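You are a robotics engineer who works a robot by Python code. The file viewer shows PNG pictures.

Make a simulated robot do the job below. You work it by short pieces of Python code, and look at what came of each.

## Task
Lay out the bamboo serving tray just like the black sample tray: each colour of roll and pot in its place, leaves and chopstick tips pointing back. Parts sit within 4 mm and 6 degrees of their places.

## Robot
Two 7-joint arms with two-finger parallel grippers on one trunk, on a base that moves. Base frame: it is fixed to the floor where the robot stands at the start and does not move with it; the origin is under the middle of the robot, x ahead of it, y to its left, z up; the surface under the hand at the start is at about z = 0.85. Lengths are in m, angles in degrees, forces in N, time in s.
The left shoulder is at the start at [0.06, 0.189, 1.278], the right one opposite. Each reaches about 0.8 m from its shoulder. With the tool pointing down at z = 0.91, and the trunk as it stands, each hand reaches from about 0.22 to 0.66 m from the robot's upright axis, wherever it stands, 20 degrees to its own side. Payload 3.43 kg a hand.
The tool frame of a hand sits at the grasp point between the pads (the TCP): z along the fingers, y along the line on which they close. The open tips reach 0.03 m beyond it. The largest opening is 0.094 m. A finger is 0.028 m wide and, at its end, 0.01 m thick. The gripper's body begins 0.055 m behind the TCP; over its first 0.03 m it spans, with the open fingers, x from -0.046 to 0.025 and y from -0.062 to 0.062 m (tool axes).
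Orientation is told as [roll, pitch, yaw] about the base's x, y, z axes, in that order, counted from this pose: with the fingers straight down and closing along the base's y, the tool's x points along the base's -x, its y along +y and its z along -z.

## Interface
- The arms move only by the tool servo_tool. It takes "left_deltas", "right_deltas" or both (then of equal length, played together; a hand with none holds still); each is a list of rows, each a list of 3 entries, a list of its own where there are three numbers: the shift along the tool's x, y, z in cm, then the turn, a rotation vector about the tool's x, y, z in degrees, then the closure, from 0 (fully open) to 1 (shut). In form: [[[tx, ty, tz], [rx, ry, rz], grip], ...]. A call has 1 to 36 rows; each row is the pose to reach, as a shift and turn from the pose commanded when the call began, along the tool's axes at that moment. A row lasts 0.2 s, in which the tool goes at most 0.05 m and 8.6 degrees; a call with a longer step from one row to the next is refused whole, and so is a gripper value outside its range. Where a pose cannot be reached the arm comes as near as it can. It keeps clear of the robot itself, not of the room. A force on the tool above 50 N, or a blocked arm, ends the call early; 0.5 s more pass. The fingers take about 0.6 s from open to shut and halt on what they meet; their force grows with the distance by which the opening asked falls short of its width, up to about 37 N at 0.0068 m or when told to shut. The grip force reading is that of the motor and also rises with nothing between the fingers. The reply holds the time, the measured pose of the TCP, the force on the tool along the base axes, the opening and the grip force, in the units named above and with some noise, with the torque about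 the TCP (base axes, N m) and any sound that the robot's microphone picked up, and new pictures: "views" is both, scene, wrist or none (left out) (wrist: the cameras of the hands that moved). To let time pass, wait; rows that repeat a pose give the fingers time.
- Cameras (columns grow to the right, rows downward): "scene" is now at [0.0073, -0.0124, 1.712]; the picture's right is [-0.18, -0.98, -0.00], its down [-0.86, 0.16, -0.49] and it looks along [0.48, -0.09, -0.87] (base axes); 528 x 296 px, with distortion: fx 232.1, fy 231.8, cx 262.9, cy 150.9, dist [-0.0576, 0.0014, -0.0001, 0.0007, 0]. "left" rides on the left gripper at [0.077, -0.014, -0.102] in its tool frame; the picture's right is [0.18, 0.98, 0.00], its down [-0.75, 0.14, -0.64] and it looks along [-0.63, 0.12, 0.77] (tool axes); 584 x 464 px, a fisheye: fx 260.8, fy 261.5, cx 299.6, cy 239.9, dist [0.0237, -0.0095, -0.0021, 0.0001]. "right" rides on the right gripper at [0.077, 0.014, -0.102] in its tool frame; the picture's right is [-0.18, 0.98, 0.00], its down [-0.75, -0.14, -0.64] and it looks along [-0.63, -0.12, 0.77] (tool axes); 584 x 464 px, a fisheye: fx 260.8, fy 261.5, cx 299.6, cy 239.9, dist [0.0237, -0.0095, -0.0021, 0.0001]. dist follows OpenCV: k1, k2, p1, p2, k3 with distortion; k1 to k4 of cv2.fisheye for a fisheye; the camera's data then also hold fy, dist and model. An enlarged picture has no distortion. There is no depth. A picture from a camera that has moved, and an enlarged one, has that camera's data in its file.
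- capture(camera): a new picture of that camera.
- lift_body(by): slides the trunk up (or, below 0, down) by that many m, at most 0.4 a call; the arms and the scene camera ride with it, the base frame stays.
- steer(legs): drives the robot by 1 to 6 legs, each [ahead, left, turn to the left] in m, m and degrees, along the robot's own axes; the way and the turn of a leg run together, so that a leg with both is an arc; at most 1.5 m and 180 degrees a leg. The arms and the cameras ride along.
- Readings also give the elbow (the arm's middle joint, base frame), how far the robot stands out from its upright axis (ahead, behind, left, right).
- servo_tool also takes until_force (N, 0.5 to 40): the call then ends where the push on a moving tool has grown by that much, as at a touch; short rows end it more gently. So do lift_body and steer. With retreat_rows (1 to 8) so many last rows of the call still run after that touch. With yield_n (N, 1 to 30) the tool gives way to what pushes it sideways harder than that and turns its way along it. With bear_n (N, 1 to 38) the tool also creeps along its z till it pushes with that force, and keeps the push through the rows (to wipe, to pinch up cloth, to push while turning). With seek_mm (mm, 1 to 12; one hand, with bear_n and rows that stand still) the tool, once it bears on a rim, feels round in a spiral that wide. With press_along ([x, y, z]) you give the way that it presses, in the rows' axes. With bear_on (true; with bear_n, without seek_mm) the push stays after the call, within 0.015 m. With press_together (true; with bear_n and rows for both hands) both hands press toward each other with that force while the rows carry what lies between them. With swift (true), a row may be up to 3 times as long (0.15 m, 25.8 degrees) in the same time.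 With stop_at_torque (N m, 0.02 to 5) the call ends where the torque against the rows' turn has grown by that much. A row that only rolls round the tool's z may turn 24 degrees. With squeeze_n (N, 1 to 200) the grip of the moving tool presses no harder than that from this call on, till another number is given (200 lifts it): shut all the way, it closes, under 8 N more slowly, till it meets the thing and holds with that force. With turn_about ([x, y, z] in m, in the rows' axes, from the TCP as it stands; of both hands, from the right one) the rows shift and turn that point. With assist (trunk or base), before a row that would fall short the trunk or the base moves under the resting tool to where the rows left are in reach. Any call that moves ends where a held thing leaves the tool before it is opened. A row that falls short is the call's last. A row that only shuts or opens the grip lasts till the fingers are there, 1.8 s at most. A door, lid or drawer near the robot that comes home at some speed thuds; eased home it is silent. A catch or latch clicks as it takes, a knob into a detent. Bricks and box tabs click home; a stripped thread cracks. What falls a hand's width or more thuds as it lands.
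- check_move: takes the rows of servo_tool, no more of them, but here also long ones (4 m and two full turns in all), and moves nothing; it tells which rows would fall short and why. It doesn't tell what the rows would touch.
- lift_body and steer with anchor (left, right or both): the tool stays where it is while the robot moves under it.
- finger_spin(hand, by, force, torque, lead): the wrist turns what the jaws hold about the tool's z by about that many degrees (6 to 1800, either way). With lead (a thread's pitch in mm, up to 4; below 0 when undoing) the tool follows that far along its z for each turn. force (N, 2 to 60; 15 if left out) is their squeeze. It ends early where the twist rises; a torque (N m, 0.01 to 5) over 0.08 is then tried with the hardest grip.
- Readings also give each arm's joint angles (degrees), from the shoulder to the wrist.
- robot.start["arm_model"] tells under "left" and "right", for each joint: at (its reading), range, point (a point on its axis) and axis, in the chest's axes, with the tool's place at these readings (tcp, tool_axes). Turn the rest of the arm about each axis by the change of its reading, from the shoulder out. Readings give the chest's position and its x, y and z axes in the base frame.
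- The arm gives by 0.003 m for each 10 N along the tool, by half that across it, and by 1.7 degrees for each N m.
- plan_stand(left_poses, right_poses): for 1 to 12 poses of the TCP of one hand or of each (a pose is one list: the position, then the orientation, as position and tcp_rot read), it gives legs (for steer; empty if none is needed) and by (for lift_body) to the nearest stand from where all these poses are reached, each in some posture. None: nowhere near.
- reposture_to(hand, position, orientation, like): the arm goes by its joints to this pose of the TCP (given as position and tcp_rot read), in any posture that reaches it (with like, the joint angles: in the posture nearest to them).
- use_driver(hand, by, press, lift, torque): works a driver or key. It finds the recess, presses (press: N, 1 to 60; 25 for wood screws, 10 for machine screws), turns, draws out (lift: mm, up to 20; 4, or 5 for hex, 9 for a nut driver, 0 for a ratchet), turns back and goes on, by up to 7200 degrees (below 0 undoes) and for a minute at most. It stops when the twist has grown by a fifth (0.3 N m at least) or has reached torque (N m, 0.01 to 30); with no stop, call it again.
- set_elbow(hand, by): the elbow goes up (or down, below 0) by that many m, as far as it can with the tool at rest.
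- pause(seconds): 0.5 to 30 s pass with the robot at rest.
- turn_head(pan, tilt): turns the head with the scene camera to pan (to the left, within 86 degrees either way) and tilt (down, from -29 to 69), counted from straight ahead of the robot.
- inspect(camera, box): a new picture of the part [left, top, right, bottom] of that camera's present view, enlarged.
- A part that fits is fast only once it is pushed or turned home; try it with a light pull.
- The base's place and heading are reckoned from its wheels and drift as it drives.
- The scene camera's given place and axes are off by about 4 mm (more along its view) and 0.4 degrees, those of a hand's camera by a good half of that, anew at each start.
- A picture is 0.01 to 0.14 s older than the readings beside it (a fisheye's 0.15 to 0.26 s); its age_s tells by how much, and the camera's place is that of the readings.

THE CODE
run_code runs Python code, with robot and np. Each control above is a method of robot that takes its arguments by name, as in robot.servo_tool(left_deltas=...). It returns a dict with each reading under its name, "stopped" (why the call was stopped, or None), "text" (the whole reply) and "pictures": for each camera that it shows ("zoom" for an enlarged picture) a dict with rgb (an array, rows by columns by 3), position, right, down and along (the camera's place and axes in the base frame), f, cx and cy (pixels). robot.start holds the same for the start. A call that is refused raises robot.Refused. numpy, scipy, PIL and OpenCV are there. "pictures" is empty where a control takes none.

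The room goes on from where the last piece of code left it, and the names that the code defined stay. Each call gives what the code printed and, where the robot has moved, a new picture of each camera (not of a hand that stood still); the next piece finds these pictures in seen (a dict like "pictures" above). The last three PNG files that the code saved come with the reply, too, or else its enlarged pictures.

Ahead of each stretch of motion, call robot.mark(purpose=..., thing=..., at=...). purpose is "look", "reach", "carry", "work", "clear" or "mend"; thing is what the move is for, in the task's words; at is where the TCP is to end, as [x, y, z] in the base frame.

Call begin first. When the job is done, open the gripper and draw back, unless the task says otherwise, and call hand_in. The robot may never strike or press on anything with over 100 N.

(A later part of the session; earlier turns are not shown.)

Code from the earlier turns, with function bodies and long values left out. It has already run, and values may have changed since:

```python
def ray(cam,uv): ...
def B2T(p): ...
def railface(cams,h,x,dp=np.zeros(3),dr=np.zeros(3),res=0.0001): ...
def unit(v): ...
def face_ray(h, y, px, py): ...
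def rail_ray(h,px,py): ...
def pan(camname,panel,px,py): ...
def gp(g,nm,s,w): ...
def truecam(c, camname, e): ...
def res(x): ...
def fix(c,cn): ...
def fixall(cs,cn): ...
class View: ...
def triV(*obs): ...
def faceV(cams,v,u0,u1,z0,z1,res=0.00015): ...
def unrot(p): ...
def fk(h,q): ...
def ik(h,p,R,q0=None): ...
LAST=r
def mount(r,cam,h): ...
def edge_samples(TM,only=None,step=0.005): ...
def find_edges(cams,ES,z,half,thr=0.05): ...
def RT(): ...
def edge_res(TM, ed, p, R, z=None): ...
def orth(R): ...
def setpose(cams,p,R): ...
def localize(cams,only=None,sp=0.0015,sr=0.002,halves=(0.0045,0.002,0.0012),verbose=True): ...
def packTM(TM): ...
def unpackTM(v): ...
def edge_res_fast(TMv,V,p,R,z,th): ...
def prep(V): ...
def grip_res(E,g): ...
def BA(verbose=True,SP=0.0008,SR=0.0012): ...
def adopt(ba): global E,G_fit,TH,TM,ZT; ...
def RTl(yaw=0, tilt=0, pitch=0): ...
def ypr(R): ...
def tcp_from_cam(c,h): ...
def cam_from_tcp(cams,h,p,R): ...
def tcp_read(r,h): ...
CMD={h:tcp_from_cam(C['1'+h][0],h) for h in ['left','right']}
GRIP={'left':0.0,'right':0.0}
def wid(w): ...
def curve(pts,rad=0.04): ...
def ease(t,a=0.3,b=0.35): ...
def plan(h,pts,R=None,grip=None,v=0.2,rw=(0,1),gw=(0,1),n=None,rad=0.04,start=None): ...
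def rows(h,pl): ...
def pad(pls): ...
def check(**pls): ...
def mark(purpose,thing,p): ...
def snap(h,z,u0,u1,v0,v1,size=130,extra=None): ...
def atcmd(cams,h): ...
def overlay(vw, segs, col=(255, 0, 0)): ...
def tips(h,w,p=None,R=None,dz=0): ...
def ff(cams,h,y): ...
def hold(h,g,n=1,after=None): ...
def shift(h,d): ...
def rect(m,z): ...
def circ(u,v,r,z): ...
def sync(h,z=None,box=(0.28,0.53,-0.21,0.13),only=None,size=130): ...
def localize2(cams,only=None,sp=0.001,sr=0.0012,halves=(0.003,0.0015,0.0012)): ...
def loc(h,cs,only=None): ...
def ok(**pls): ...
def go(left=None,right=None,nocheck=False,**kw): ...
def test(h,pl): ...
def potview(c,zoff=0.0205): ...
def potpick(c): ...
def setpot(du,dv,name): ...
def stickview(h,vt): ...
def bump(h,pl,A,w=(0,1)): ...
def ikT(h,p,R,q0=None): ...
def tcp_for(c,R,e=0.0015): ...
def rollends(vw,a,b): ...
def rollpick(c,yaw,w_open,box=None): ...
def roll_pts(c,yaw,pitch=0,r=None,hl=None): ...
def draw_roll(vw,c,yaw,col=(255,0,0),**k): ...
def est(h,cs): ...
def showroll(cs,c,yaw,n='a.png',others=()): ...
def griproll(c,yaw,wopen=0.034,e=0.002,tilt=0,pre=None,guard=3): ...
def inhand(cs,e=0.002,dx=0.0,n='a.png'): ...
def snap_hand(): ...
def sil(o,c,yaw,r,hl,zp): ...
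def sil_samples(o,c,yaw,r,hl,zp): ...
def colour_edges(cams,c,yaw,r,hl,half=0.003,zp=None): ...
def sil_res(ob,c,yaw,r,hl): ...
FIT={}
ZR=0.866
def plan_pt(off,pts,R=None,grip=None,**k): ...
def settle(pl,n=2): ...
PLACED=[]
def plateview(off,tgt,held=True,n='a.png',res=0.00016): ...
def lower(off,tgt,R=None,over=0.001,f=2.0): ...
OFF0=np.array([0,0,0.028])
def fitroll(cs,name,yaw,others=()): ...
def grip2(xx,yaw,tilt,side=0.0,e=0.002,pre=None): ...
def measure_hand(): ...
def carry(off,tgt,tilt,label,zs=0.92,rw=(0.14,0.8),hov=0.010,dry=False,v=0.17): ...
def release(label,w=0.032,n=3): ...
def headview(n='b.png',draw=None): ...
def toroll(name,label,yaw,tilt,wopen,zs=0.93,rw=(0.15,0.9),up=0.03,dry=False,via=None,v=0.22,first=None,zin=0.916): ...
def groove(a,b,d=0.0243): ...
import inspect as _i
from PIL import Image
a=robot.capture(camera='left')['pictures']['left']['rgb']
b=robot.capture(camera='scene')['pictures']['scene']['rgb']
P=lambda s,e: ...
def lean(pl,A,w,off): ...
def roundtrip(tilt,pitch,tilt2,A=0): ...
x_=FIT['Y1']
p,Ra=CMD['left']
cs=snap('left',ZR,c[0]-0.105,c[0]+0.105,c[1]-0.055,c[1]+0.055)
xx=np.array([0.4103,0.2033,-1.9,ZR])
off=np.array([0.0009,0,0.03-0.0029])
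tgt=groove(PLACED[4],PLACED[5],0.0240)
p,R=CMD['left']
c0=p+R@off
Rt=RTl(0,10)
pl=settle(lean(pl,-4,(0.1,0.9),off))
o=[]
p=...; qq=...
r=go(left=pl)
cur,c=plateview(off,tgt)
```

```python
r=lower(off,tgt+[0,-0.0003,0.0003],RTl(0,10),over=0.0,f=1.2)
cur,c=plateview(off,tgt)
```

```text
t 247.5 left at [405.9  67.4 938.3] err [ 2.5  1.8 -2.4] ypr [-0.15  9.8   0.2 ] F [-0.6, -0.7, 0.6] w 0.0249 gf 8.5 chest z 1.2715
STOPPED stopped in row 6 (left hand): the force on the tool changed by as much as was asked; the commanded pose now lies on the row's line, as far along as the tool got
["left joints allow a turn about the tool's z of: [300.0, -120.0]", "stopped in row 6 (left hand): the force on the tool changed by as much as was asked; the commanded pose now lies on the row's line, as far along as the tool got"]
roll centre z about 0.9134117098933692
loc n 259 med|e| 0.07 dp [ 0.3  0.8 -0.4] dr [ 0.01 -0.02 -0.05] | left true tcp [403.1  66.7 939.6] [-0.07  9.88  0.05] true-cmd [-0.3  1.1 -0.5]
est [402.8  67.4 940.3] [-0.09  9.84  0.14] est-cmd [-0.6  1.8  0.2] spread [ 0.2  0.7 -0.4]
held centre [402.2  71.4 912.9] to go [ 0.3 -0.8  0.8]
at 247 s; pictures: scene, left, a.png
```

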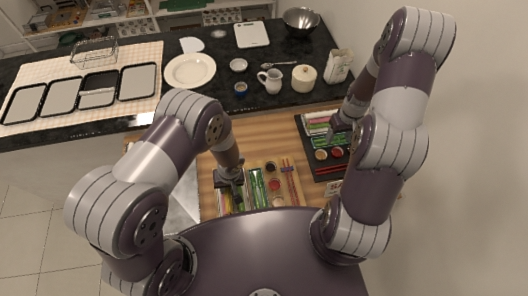

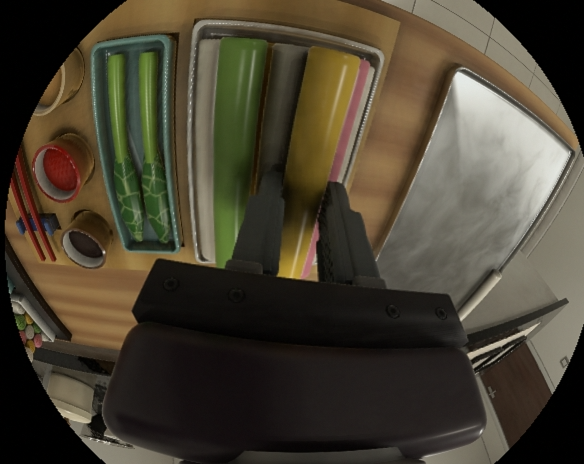

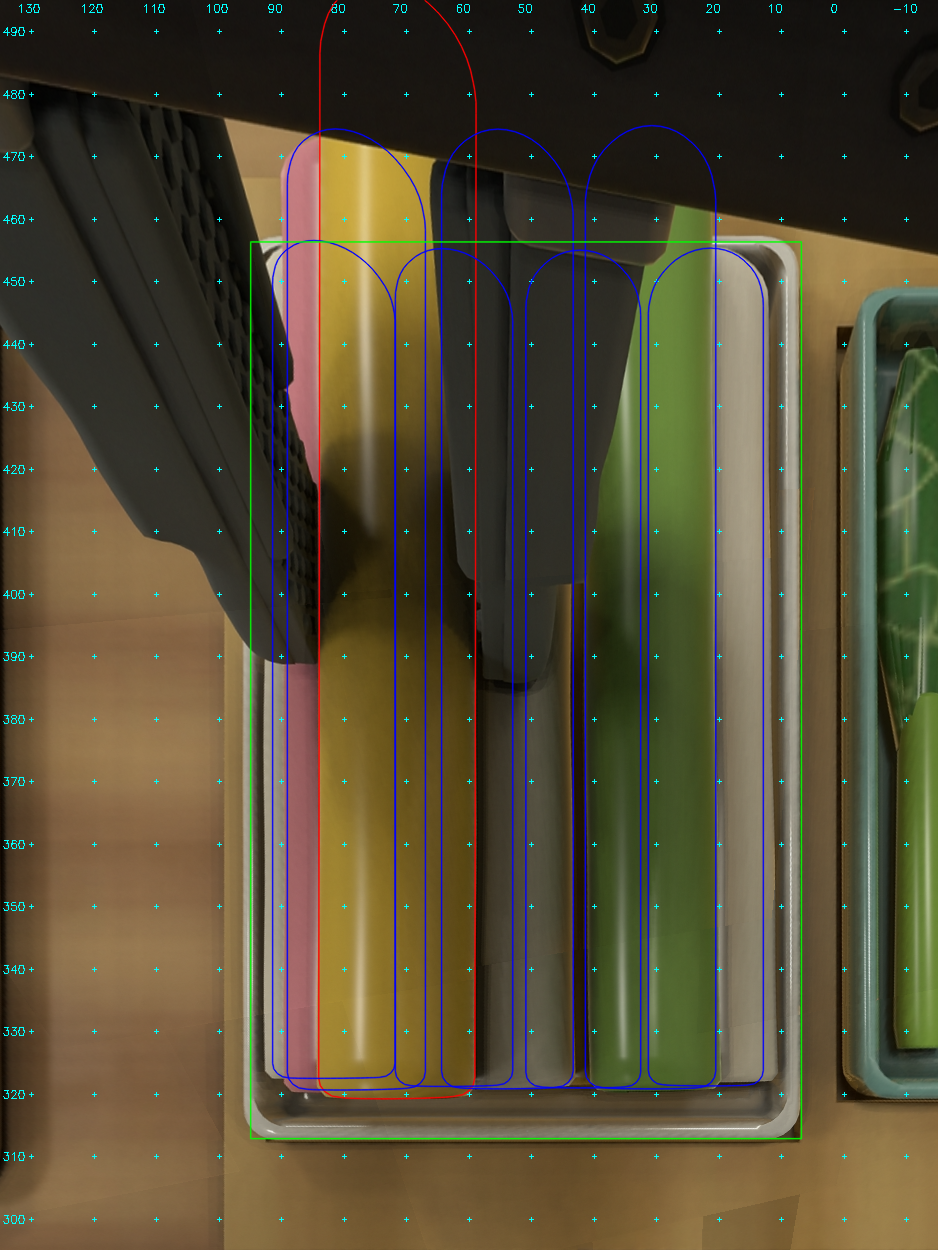

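```python
r=release('yellow roll',w=0.033); print(r.get('left_mean force'))
cur,c=plateview(off,tgt,held=False)
```

```text
t 248.2 left at [406.   67.6 938.7] err [ 2.9  0.9 -0.9] ypr [-0.15  9.8   0.2 ] F [-0.1, 0.6, -0.8] w 0.0329 gf 0.1 chest z 1.2715
["left joints allow a turn about the tool's z of: [300.0, -120.0]"]
[0.07, -0.11, -0.12]
loc n 261 med|e| 0.07 dp [ 0.3  0.8 -0.4] dr [ 0.01 -0.02 -0.04] | left true tcp [403.2  67.  940. ] [-0.07  9.94  0.12] true-cmd [0.1 0.3 0.3]
est [402.9  67.7 940.7] [-0.09  9.87  0.17] est-cmd [-0.2  1.   1. ] spread [ 0.   0.7 -0.3]
at 248 s; pictures: scene, left, a.png
```

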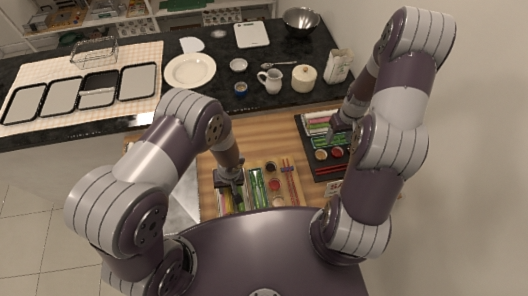

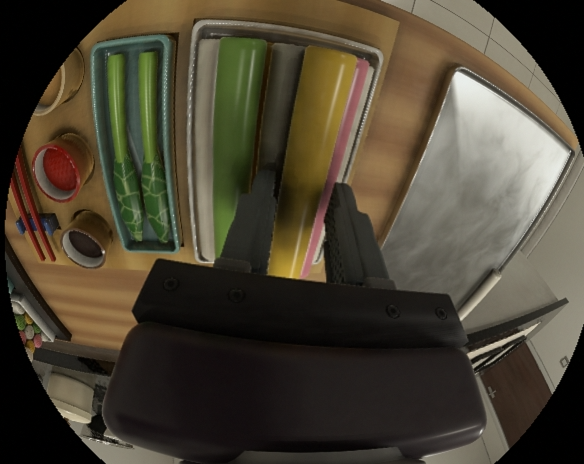

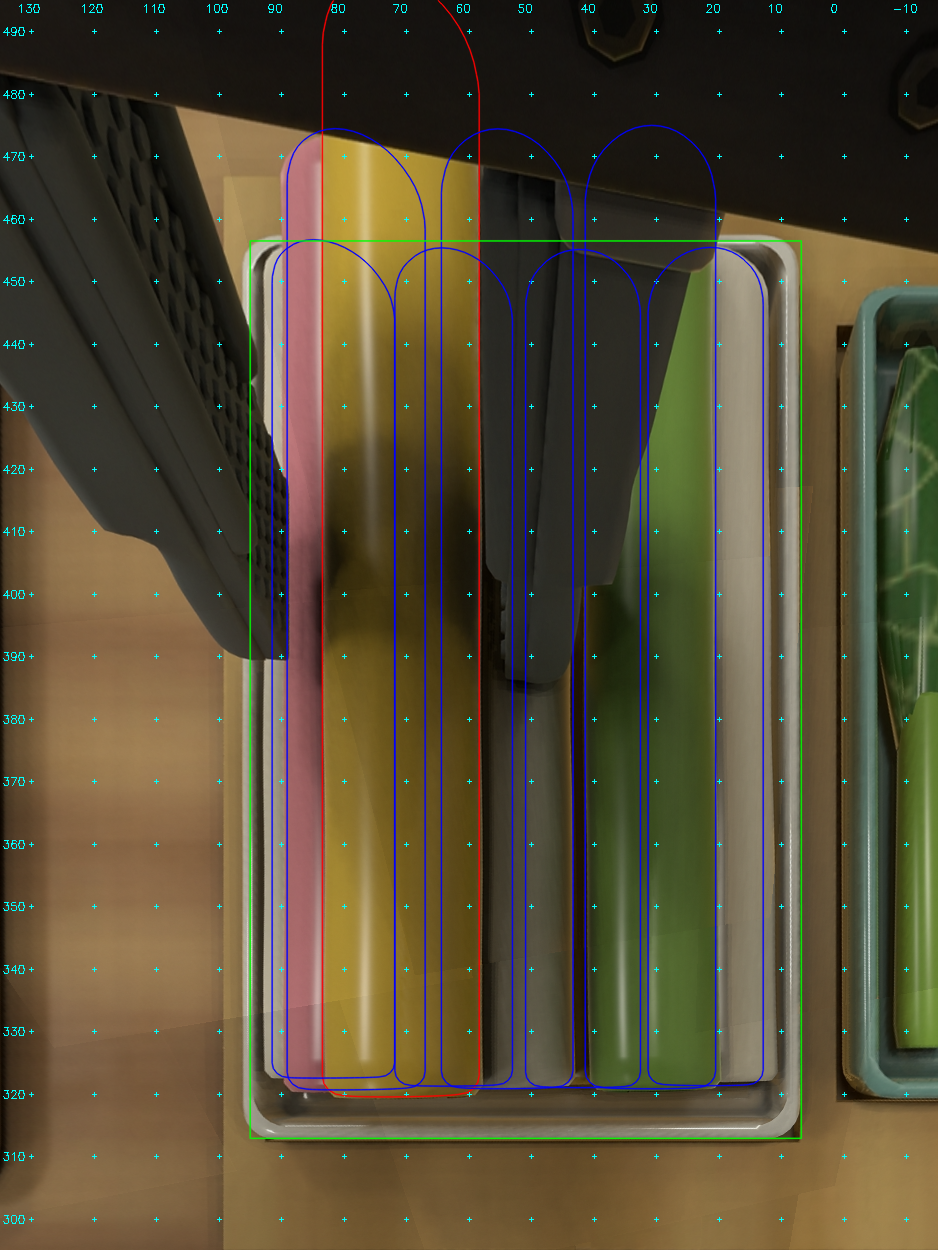

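```python
PLACED[0]=np.array([0.4044,0.0975,0.8745]); PLACED[4]=np.array([0.4028,0.0852,0.8938]); PLACED.append(np.array([0.4025,0.0704,0.9131]))
pl=toroll('P2','pink roll',87.5,-8,0.033,zs=0.955,dry=True,up=0.03,v=0.2,rw=(0.1,0.9))
qq=np.array(LAST['left_joint angles'])
for p,R,g in pl:
    qq=ikT('left',p,R,qq)[0]; print(np.round((p+R@OFF0)*1000,1),ypr(R),np.round(qq))
```

```text
22 (True, 'every row is in reach')
[403.2  71.  917.3] [-0.07  9.94  0.12] [-34.  21.  61.  90. -31.  16.  64.]
[403.6  69.7 927.2] [-0.07  9.94  0.12] [-34.  20.  59.  92. -29.  17.  63.]
[409.6  73.8 940. ] [-0.07  9.94  0.12] [-33.  18.  57.  94. -28.  18.  60.]
[423.4  87.2 945.8] [0.45 9.85 0.04] [-29.  18.  56.  95. -28.  18.  57.]
[441.  105.1 949.1] [ 5.83  8.95 -0.76] [-24.  19.  54.  94. -27.  18.  56.]
[461.7 126.2 952.8] [14.03  7.43 -1.8 ] [-18.  20.  53.  93. -24.  18.  55.]
[483.  148.  952.7] [22.17  5.78 -2.61] [-13.  21.  51.  91. -20.  18.  54.]
[504.  169.8 948.9] [30.26  4.04 -3.17] [ -7.  24.  50.  89. -17.  18.  54.]
[525.1 191.5 944.8] [38.33  2.23 -3.48] [ -3.  27.  48.  86. -13.  19.  53.]
[546.1 213.3 940.8] [46.38  0.4  -3.54] [ 1. 31. 46. 82. -8. 20. 53.]
[567.1 235.  936.8] [54.43 -1.43 -3.34] [ 5. 34. 44. 78. -5. 21. 54.]
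[588.2 256.7 932.7] [62.5  -3.2  -2.88] [ 8. 38. 42. 73. -1. 22. 56.]
[609.2 278.5 928.7] [70.59 -4.9  -2.18] [11. 42. 39. 69.  1. 24. 59.]
[629.3 299.3 924.9] [78.73 -6.48 -1.24] [14. 47. 37. 64.  3. 26. 62.]
[646.5 317.  921.6] [85.71 -7.71 -0.27] [16. 51. 34. 60.  5. 28. 66.]
[660.6 331.6 918.8] [87.5 -8.   0. ] [17. 55. 31. 56.  5. 31. 67.]
[671.4 342.2 913.3] [87.5 -8.   0. ] [18. 59. 29. 52.  5. 33. 66.]
[676.9 346.7 904.1] [87.5 -8.   0. ] [18. 62. 27. 49.  5. 34. 66.]
[678.1 346.9 896.8] [87.5 -8.   0. ] [18. 64. 27. 48.  5. 34. 66.]
[678.6 346.9 893.7] [87.5 -8.   0. ] [18. 65. 26. 48.  5. 34. 66.]
[678.6 346.9 893.7] [87.5 -8.   0. ] [18. 65. 26. 48.  5. 34. 66.]
[678.6 346.9 893.7] [87.5 -8.   0. ] [18. 65. 26. 48.  5. 34. 66.]
at 248 s; pictures: scene
```

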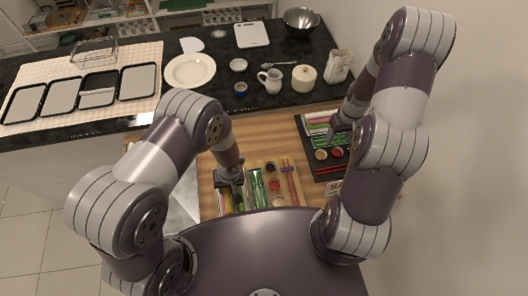

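```python
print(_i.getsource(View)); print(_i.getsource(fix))
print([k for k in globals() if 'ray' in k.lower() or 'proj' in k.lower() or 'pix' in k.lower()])
a=robot.capture(camera='left')['pictures']['left']; b=robot.capture(camera='scene')['pictures']['scene']
Image.fromarray(a['rgb']).resize((1752,1392),Image.BICUBIC).crop((0,700,1752,1392)).save('a.png')
Image.fromarray(b['rgb']).resize((2112,1184),Image.BICUBIC).crop((300,350,1300,750)).save('b.png')
```

```text
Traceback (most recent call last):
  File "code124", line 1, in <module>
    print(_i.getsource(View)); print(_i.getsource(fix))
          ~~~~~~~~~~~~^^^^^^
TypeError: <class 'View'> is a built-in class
at 248 s; pictures: none, as the robot has not moved
```

```python
names=[k for k,v in globals().items() if callable(v) and ('ray' in k.lower() or 'proj' in k.lower() or 'pix' in k.lower())]; print(names)
a=robot.capture(camera='left')['pictures']['left']; b=robot.capture(camera='scene')['pictures']['scene']
Image.fromarray(a['rgb']).resize((1752,1392),Image.BICUBIC).crop((0,700,1752,1392)).save('a.png')
Image.fromarray(b['rgb']).resize((2112,1184),Image.BICUBIC).crop((300,350,1300,750)).save('b.png')
```

```text
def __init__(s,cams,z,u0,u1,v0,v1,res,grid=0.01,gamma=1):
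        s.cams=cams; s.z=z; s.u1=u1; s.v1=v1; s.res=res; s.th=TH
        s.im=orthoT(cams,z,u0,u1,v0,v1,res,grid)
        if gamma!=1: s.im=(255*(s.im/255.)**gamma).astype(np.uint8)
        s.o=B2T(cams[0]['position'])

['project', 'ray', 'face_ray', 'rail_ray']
at 248 s; pictures: a.png, b.png
```

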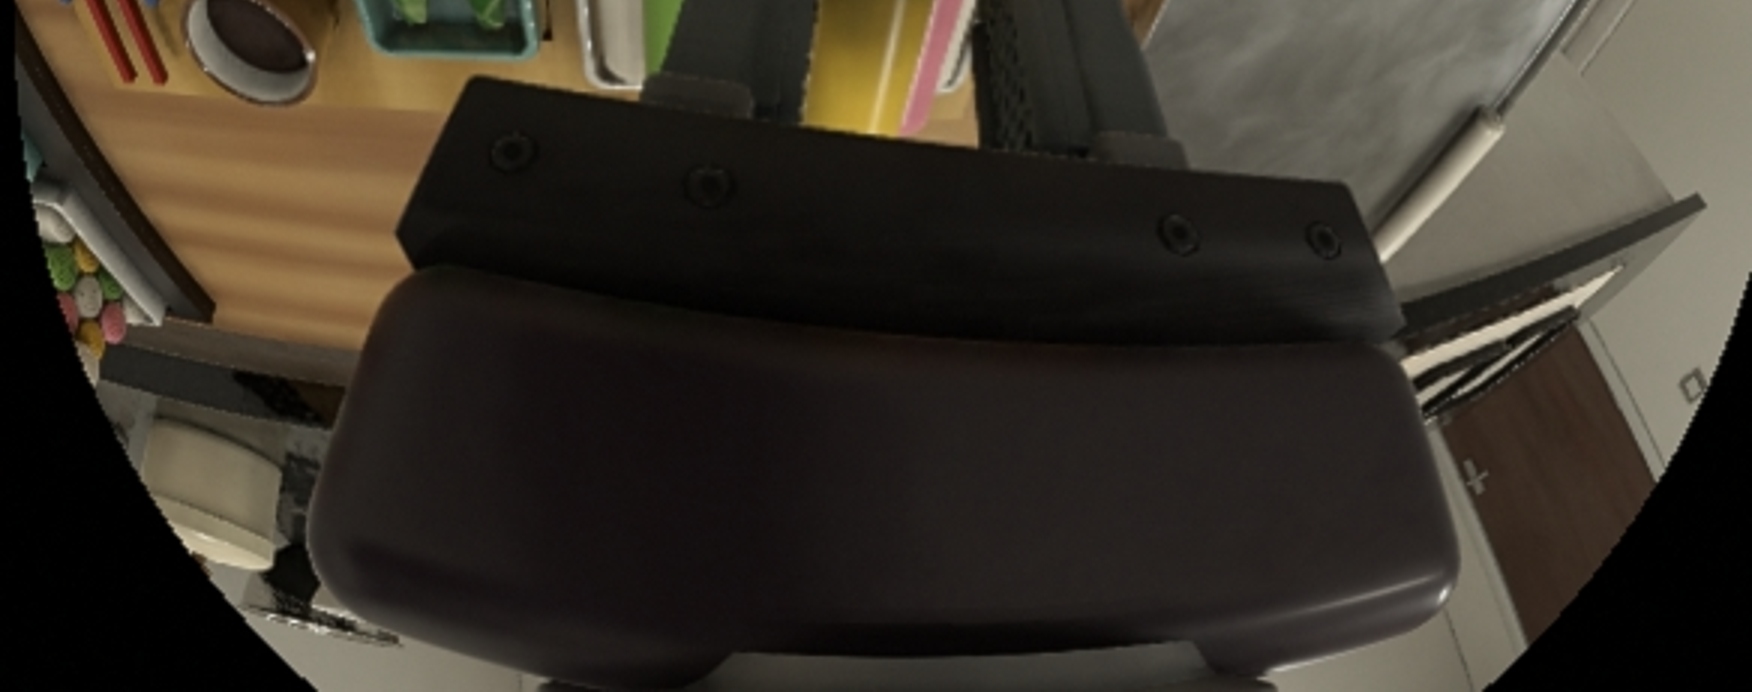

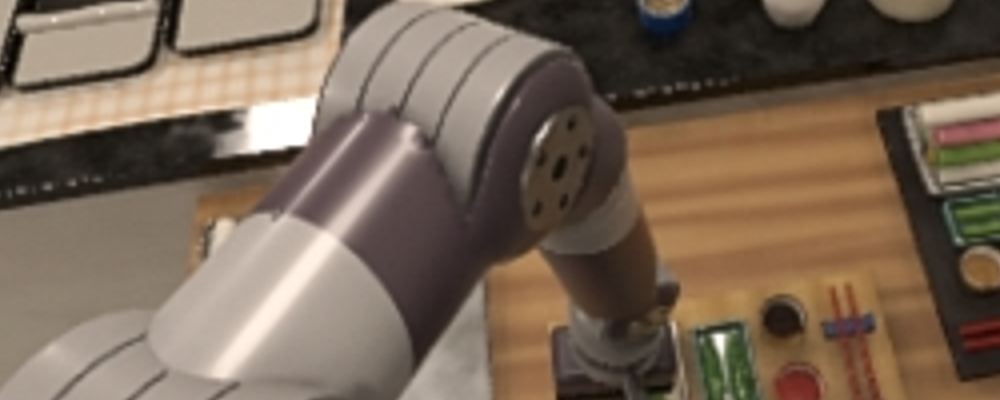

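```python
def uz(cam,uv):
    o=B2T(cam['position']); d=RT().T@ray(cam,uv); return o,d
A=fix(a,'left'); Bc=fix(b,'scene')
for nm,ph,ps in (('top',(1500/3,(700+325)/3),((300+60)/4,(350+184)/4)),('bottom',(1500/3,(700+283)/3),((300+60)/4,(350+200)/4)),('top',(200/3,(700+403)/3),((300+700)/4,(350+87)/4))):
    o1,d1=uz(A,ph); o2,d2=uz(Bc,ps)
    t=np.linalg.solve(np.array([[d1[0],-d2[0]],[d1[2],-d2[2]]]),np.array([o2[0]-o1[0],o2[2]-o1[2]])); print(nm,o1+t[0]*d1,o2+t[1]*d2)
```

```text
top [0.7412 0.6543 0.9285] [0.7412 0.603  0.9285]
bottom [0.7536 0.7082 0.8867] [0.7536 0.6318 0.8867]
top [ 0.7602 -0.283   0.9002] [ 0.7602 -0.0686  0.9002]
at 248 s; pictures: none, as the robot has not moved
```

```python
cs=toroll('P2','pink roll',87.5,-8,0.033,zs=0.96,up=0.038,v=0.2,rw=(0.11,0.9))
xx=fitroll(cs,'P2',87.5)
```

```text
t 253.6 left at [678.5 347.  919.3] err [ 3.8 -0.1 -2.2] ypr [87.29 -8.   -0.  ] F [-0.3, 0.4, -0.2] w 0.0329 gf 0.1 chest z 1.2722
["left joints allow a turn about the tool's z of: [230.0, -100.0]"]
[17.9, 65.2, 25.6, 47.2, 5.0, 34.5, 66.0]
est [675.9 347.7 921. ] [87.4  -7.99  0.02] est-cmd [ 1.2  0.6 -0.5] spread [-1.  -0.7  0.2]
roll [684.2 347.1] yaw 87.49 z 866.5 vs earlier [1.7 0.4] med 0.12
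at 254 s; pictures: scene, left, a.png
```

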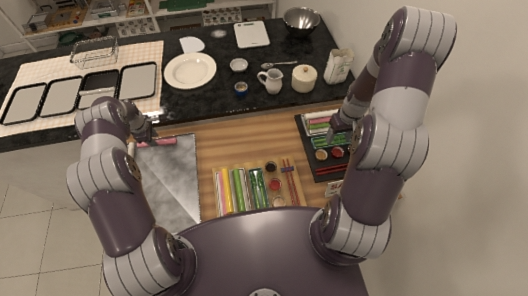

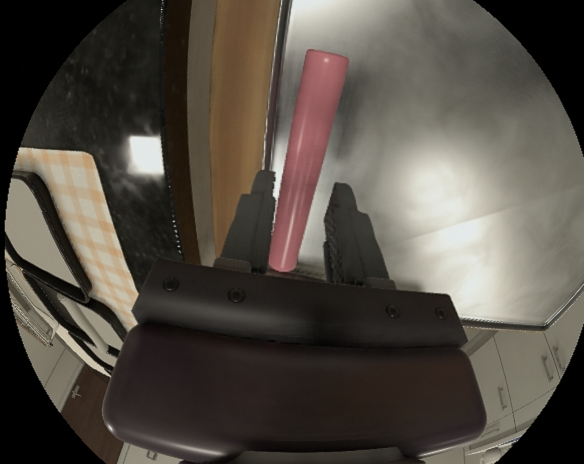

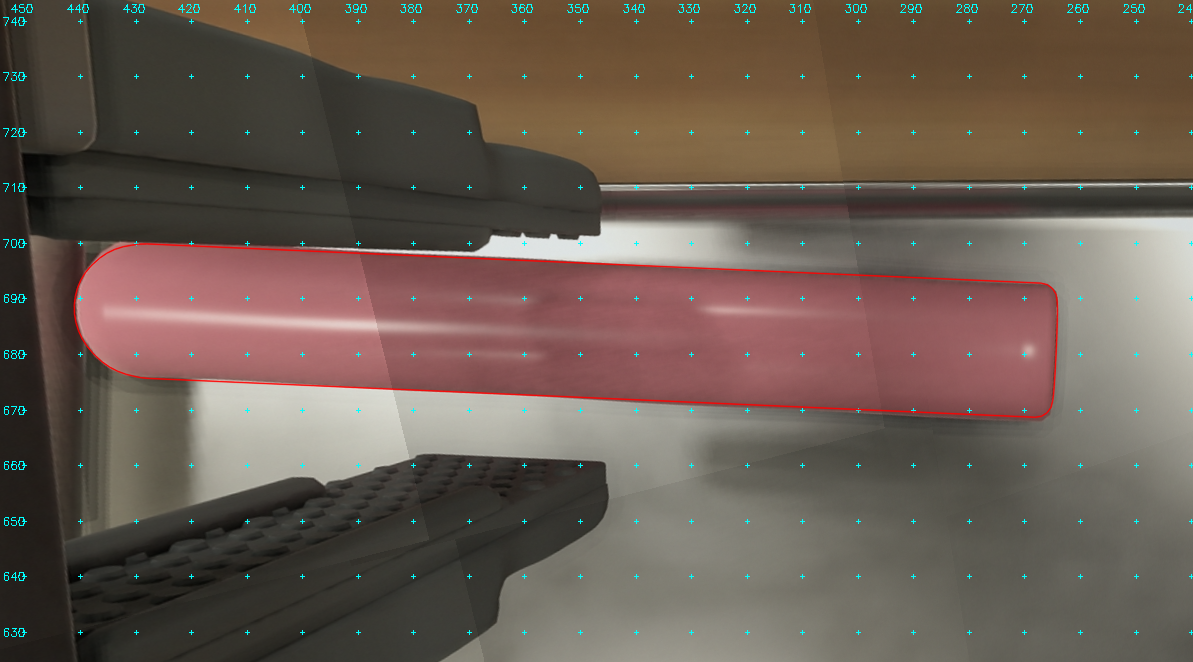

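```python
off=grip2(xx,87.5,-8,e=0.0015); print(off)
cur=headview()
```

```text
t 255.3 left at [683.3 346.6 892.6] err [ 3.1 -0.7 -1.6] ypr [87.3 -7.9  0.1] F [0.0, 1.0, 0.6] w 0.0329 gf 0.1 chest z 1.2722
["left joints allow a turn about the tool's z of: [240.0, -100.0]"]
t 256.2 left at [683.5 346.6 892.5] err [ 3.3 -0.7 -1.7] ypr [87.3 -7.8  0.1] F [1.0, -0.5, 0.6] w 0.0247 gf 10.3 chest z 1.2722
["left joints allow a turn about the tool's z of: [240.0, -100.0]"]
[0.05, -0.27, 0.06]
est [680.3 347.  894.6] [87.38 -7.78  0.04] est-cmd [ 0.1 -0.3  0.3] spread [ 0.2  0.1 -0.5]
e by readings 1.2 in hand: dx 0.3 dy -0.1 yaw 0.05 e 4.8
[-0.0003  0.      0.0252]
loc n 252 med|e| mm 0.11 dpT [-2.6  3.2 -0.1] drT [-0.19 -0.04 -0.03]
at 256 s; pictures: scene, left, a.png, b.png
```

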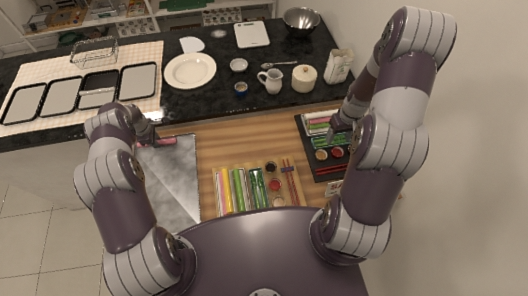

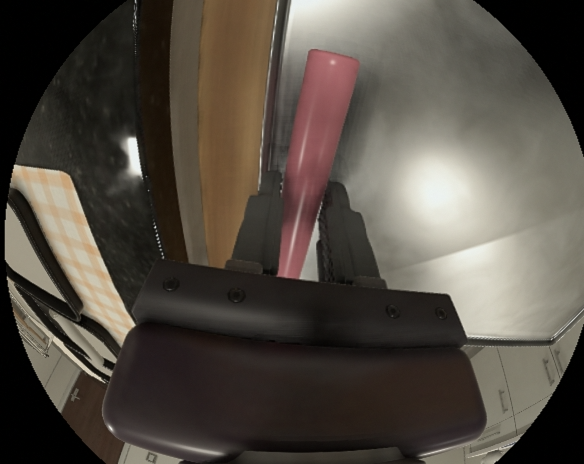

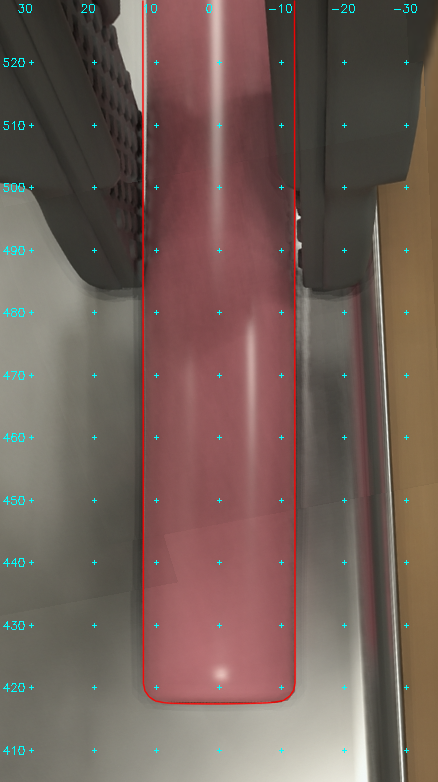

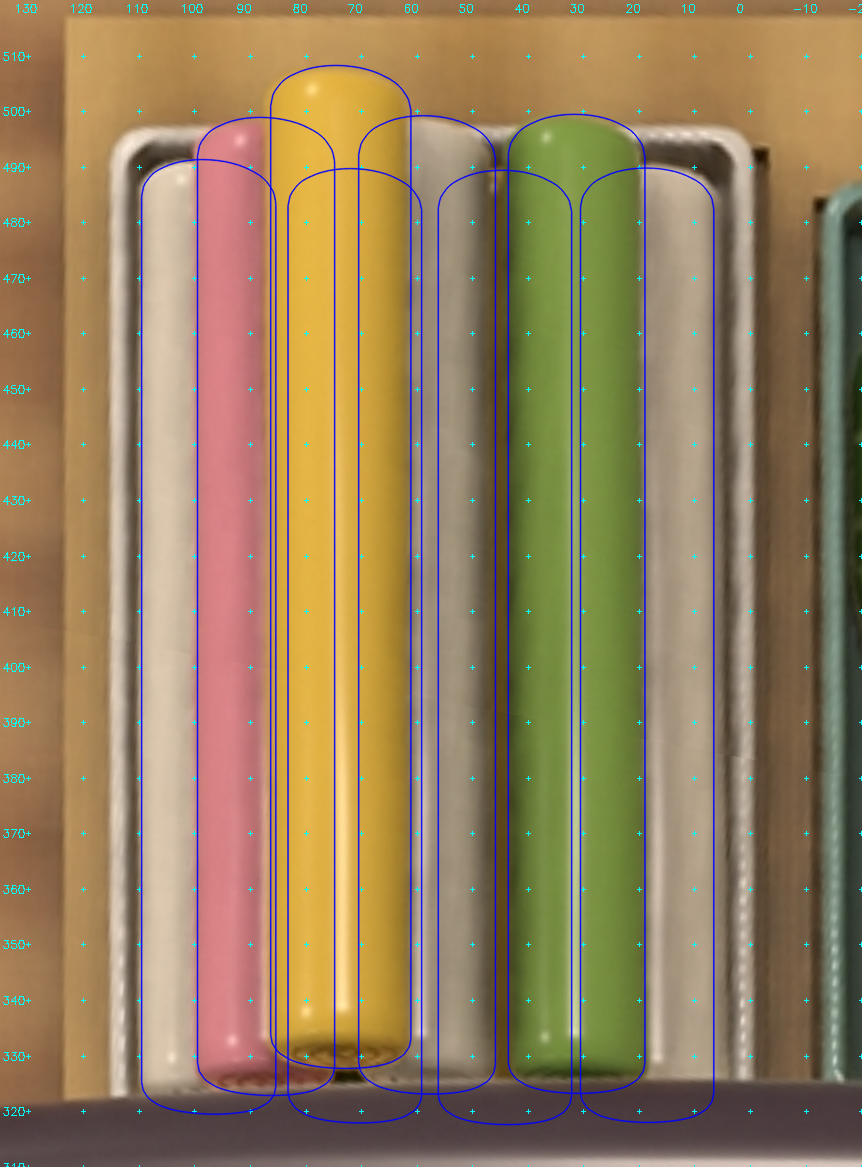

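```python
PLACED[7]=np.array([0.4025,0.0708,0.9131])
off=np.array([-0.0003,0,0.03-0.0018])
tgt=groove(PLACED[5],PLACED[6],0.0240); print(tgt)
pl=carry(off,tgt,25,'pink roll',zs=0.955,hov=0.014,dry=True,rw=(0.16,0.86),v=0.16)
qq=np.array(LAST['left_joint angles'])
for p,R,g in pl:
    qq=ikT('left',p,R,qq)[0]; print(np.round((p+R@off)*1000,1),ypr(R),np.round(qq))
```

```text
[0.4025 0.0441 0.9143]
27 (True, 'every row is in reach')
[684.2 347.4 870.5] [87.5 -8.  -0. ] [18. 71. 24. 44.  5. 35. 66.]
[684.2 347.4 878.6] [87.5 -8.  -0. ] [18. 69. 24. 45.  5. 35. 66.]
[684.2 347.4 890.5] [87.5 -8.  -0. ] [18. 67. 25. 46.  5. 35. 66.]
[684.2 347.4 906.2] [87.5 -8.  -0. ] [18. 64. 25. 48.  5. 36. 67.]
[684.2 347.4 925.8] [87.5 -8.  -0. ] [18. 61. 25. 50.  4. 37. 67.]
[679.6 342.5 947.7] [87.46 -7.99 -0.01] [17. 56. 27. 53.  4. 37. 67.]
[662.3 323.9 955. ] [84.03 -6.94 -0.97] [15. 50. 30. 59.  3. 34. 67.]
[642.7 302.8 955. ] [76.68 -4.47 -2.81] [13. 46. 32. 63. -1. 33. 65.]
[623.1 281.7 955. ] [69.12 -1.68 -4.37] [ 9. 43. 35. 68. -6. 31. 65.]
[603.5 260.6 955. ] [61.64  1.29 -5.54] [  6.  40.  37.  71. -11.  30.  65.]
[583.9 239.5 955. ] [54.21  4.39 -6.33] [  2.  37.  39.  75. -16.  30.  66.]
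[564.3 218.3 955. ] [46.78  7.57 -6.71] [ -2.  34.  41.  78. -20.  30.  67.]
[544.7 197.2 955. ] [39.3  10.77 -6.67] [ -7.  32.  43.  80. -25.  30.  68.]
[525.1 176.1 955. ] [31.72 13.93 -6.2 ] [-12.  30.  45.  82. -29.  31.  69.]
[505.5 155.  955. ] [24.01 17.01 -5.29] [-17.  29.  46.  84. -32.  32.  69.]
[485.9 133.9 955. ] [16.1  19.94 -3.93] [-23.  29.  47.  86. -34.  33.  69.]
[466.5 113.1 955. ] [ 7.98 22.66 -2.13] [-29.  28.  47.  87. -35.  35.  69.]
[449.1  94.4 955. ] [ 1.42 24.61 -0.4 ] [-34.  29.  48.  87. -35.  37.  68.]
[434.  78. 955.] [-0. 25.  0.] [-38.  28.  48.  88. -33.  37.  69.]
[421.1  64.1 955. ] [-0. 25.  0.] [-41.  28.  48.  88. -31.  37.  70.]
[410.6  52.8 952.7] [-0. 25.  0.] [-44.  29.  48.  88. -30.  38.  71.]
[404.   45.8 945.3] [-0. 25.  0.] [-46.  30.  48.  87. -29.  37.  73.]
[402.5  44.1 936.6] [-0. 25.  0.] [-46.  32.  48.  86. -29.  37.  73.]
[402.5  44.1 930.8] [-0. 25.  0.] [-46.  33.  49.  85. -30.  36.  74.]
[402.5  44.1 928.3] [-0. 25.  0.] [-46.  33.  49.  85. -30.  36.  74.]
[402.5  44.1 928.3] [-0. 25.  0.] [-46.  33.  49.  85. -30.  36.  74.]
[402.5  44.1 928.3] [-0. 25.  0.] [-46.  33.  49.  85. -30.  36.  74.]
at 256 s; pictures: scene
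```

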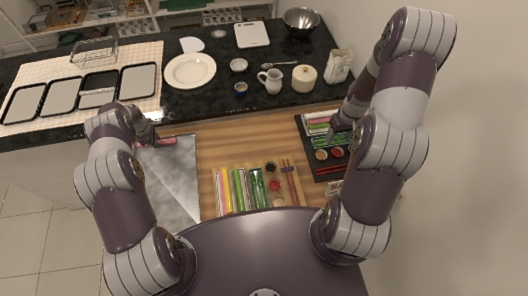

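```python
r=carry(off,tgt,25,'pink roll',zs=0.957,hov=0.014,rw=(0.16,0.86),v=0.16)
cur,c=plateview(off,tgt)
```

```text
t 262.5 left at [404.2  31.  953.7] err [ 2.  -1.2 -0.2] ypr [-0.11 25.   -0.  ] F [-1.4, 0.3, -0.1] w 0.0247 gf 9.4 chest z 1.2721
["left joints allow a turn about the tool's z of: [250.0, -100.0]"]
[-45.5, 33.0, 48.3, 84.8, -29.7, 36.2, 73.5]
loc n 193 med|e| 0.23 dp [-0.2  0.3 -1.5] dr [ 0.06  0.04 -0.08] | left true tcp [401.6  30.  955.2] [-0.1  25.04  0.12] true-cmd [-0.6 -2.2  1.4]
est [401.4  31.1 956.4] [-0.05 24.99  0.04] est-cmd [-0.8 -1.1  2.5] spread [-0.7  0.7 -1.8]
held centre [401.9  41.9 929.7] to go [  0.6   2.2 -15.4]
at 263 s; pictures: scene, left, a.png
```

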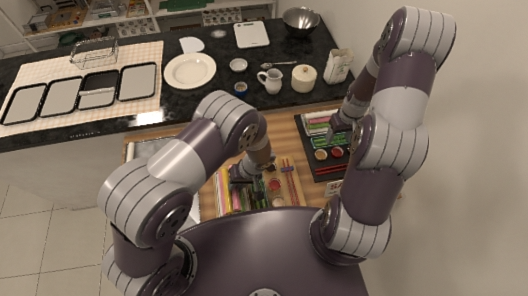

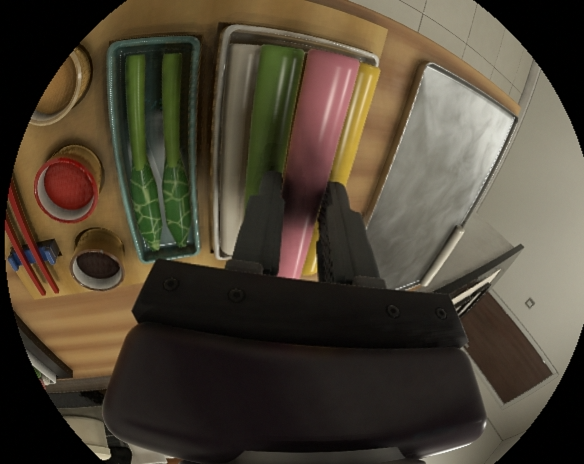

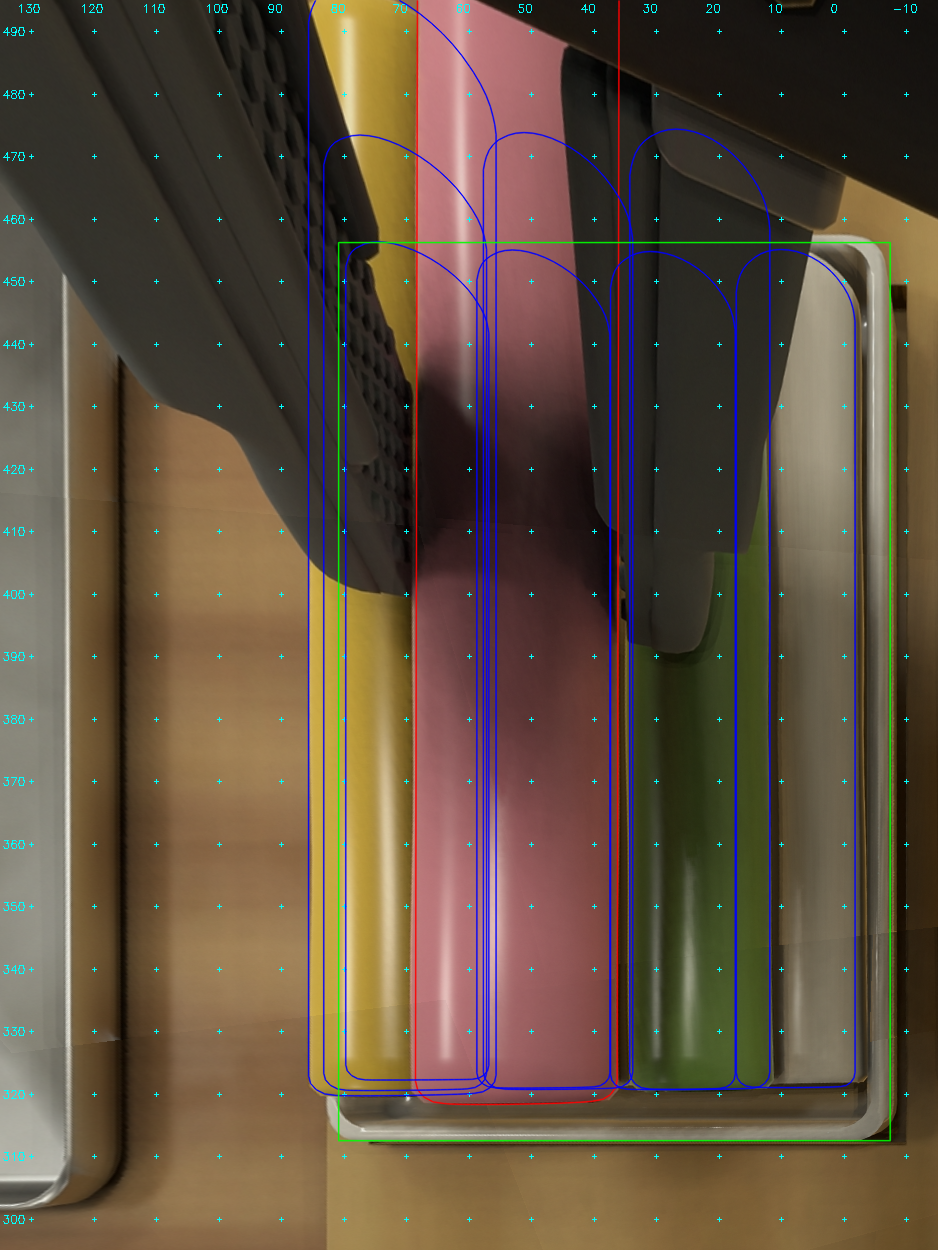

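```python
r=lower(off,tgt+[0.0003,-0.0006,0.0034],RTl(0,25),over=0.0,f=1.3)
cur,c=plateview(off,tgt)
```

```text
t 264.2 left at [405.2  32.2 941.7] err [ 2.7  0.6 -1.6] ypr [-0.11 25.   -0.  ] F [0.1, 0.7, -0.8] w 0.0247 gf 9.8 chest z 1.2721
["left joints allow a turn about the tool's z of: [250.0, -100.0]"]
roll centre z about 0.9179421204055664
loc n 188 med|e| 0.20 dp [-0.6  0.5  0.9] dr [-0.05 -0.03 -0.04] | left true tcp [402.8  32.2 943.7] [ 0.   25.02  0.07] true-cmd [0.3 0.5 0.5]
est [402.7  32.8 943.4] [-0.04 25.03  0.05] est-cmd [0.2 1.2 0.1] spread [-1.2 -0.3  0.2]
held centre [403.   44.1 918.2] to go [-0.5  0.1 -3.9]
at 264 s; pictures: scene, left, a.png
```

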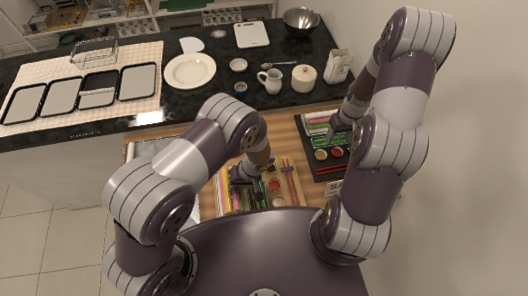

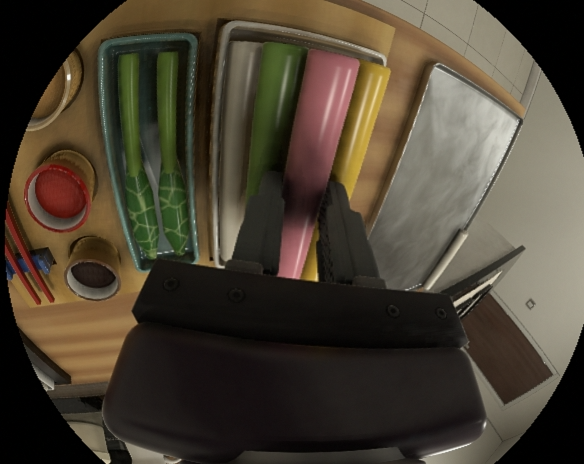

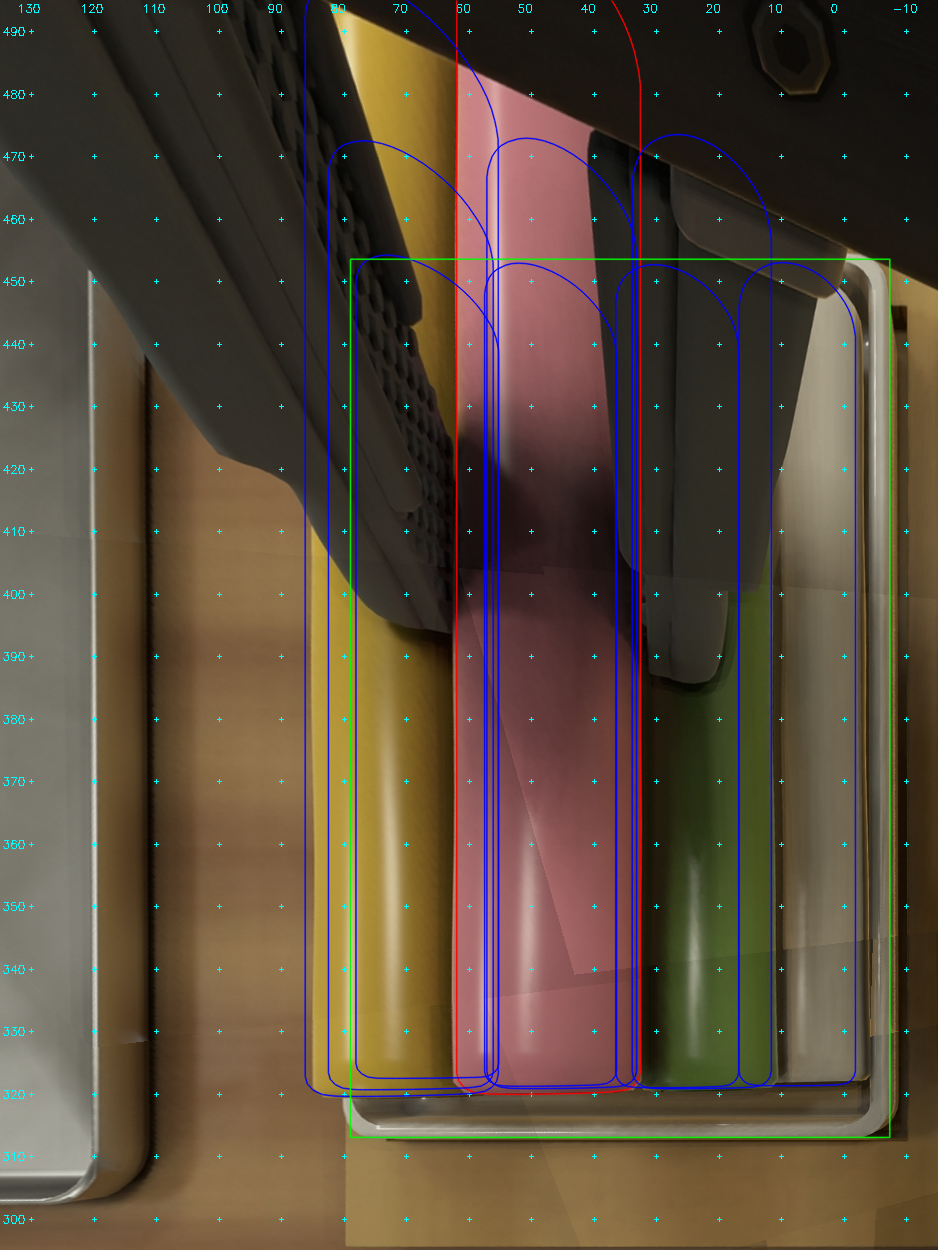

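```python
r=release('pink roll',w=0.033); print(r.get('left_mean force'))
cur,c=plateview(off,tgt,held=False)
```

```text
t 265.2 left at [405.5  32.5 941.9] err [ 2.7  0.3 -1.8] ypr [-0.25 25.1   0.33] F [0.0, -0.8, -0.2] w 0.0329 gf 0.0 chest z 1.2721
["left joints allow a turn about the tool's z of: [250.0, -100.0]"]
[-0.1, 0.17, -0.09]
loc n 192 med|e| 0.21 dp [-0.5  0.7  0.1] dr [-0.03 -0.03 -0.04] | left true tcp [403.2  32.6 943.2] [-0.03 25.09  0.13] true-cmd [ 0.4  0.4 -0.5]
est [403.   33.  943.6] [-0.12 25.11  0.24] est-cmd [ 0.2  0.8 -0.1] spread [-1.2 -0.2  0.1]
at 265 s; pictures: scene, left, a.png
```

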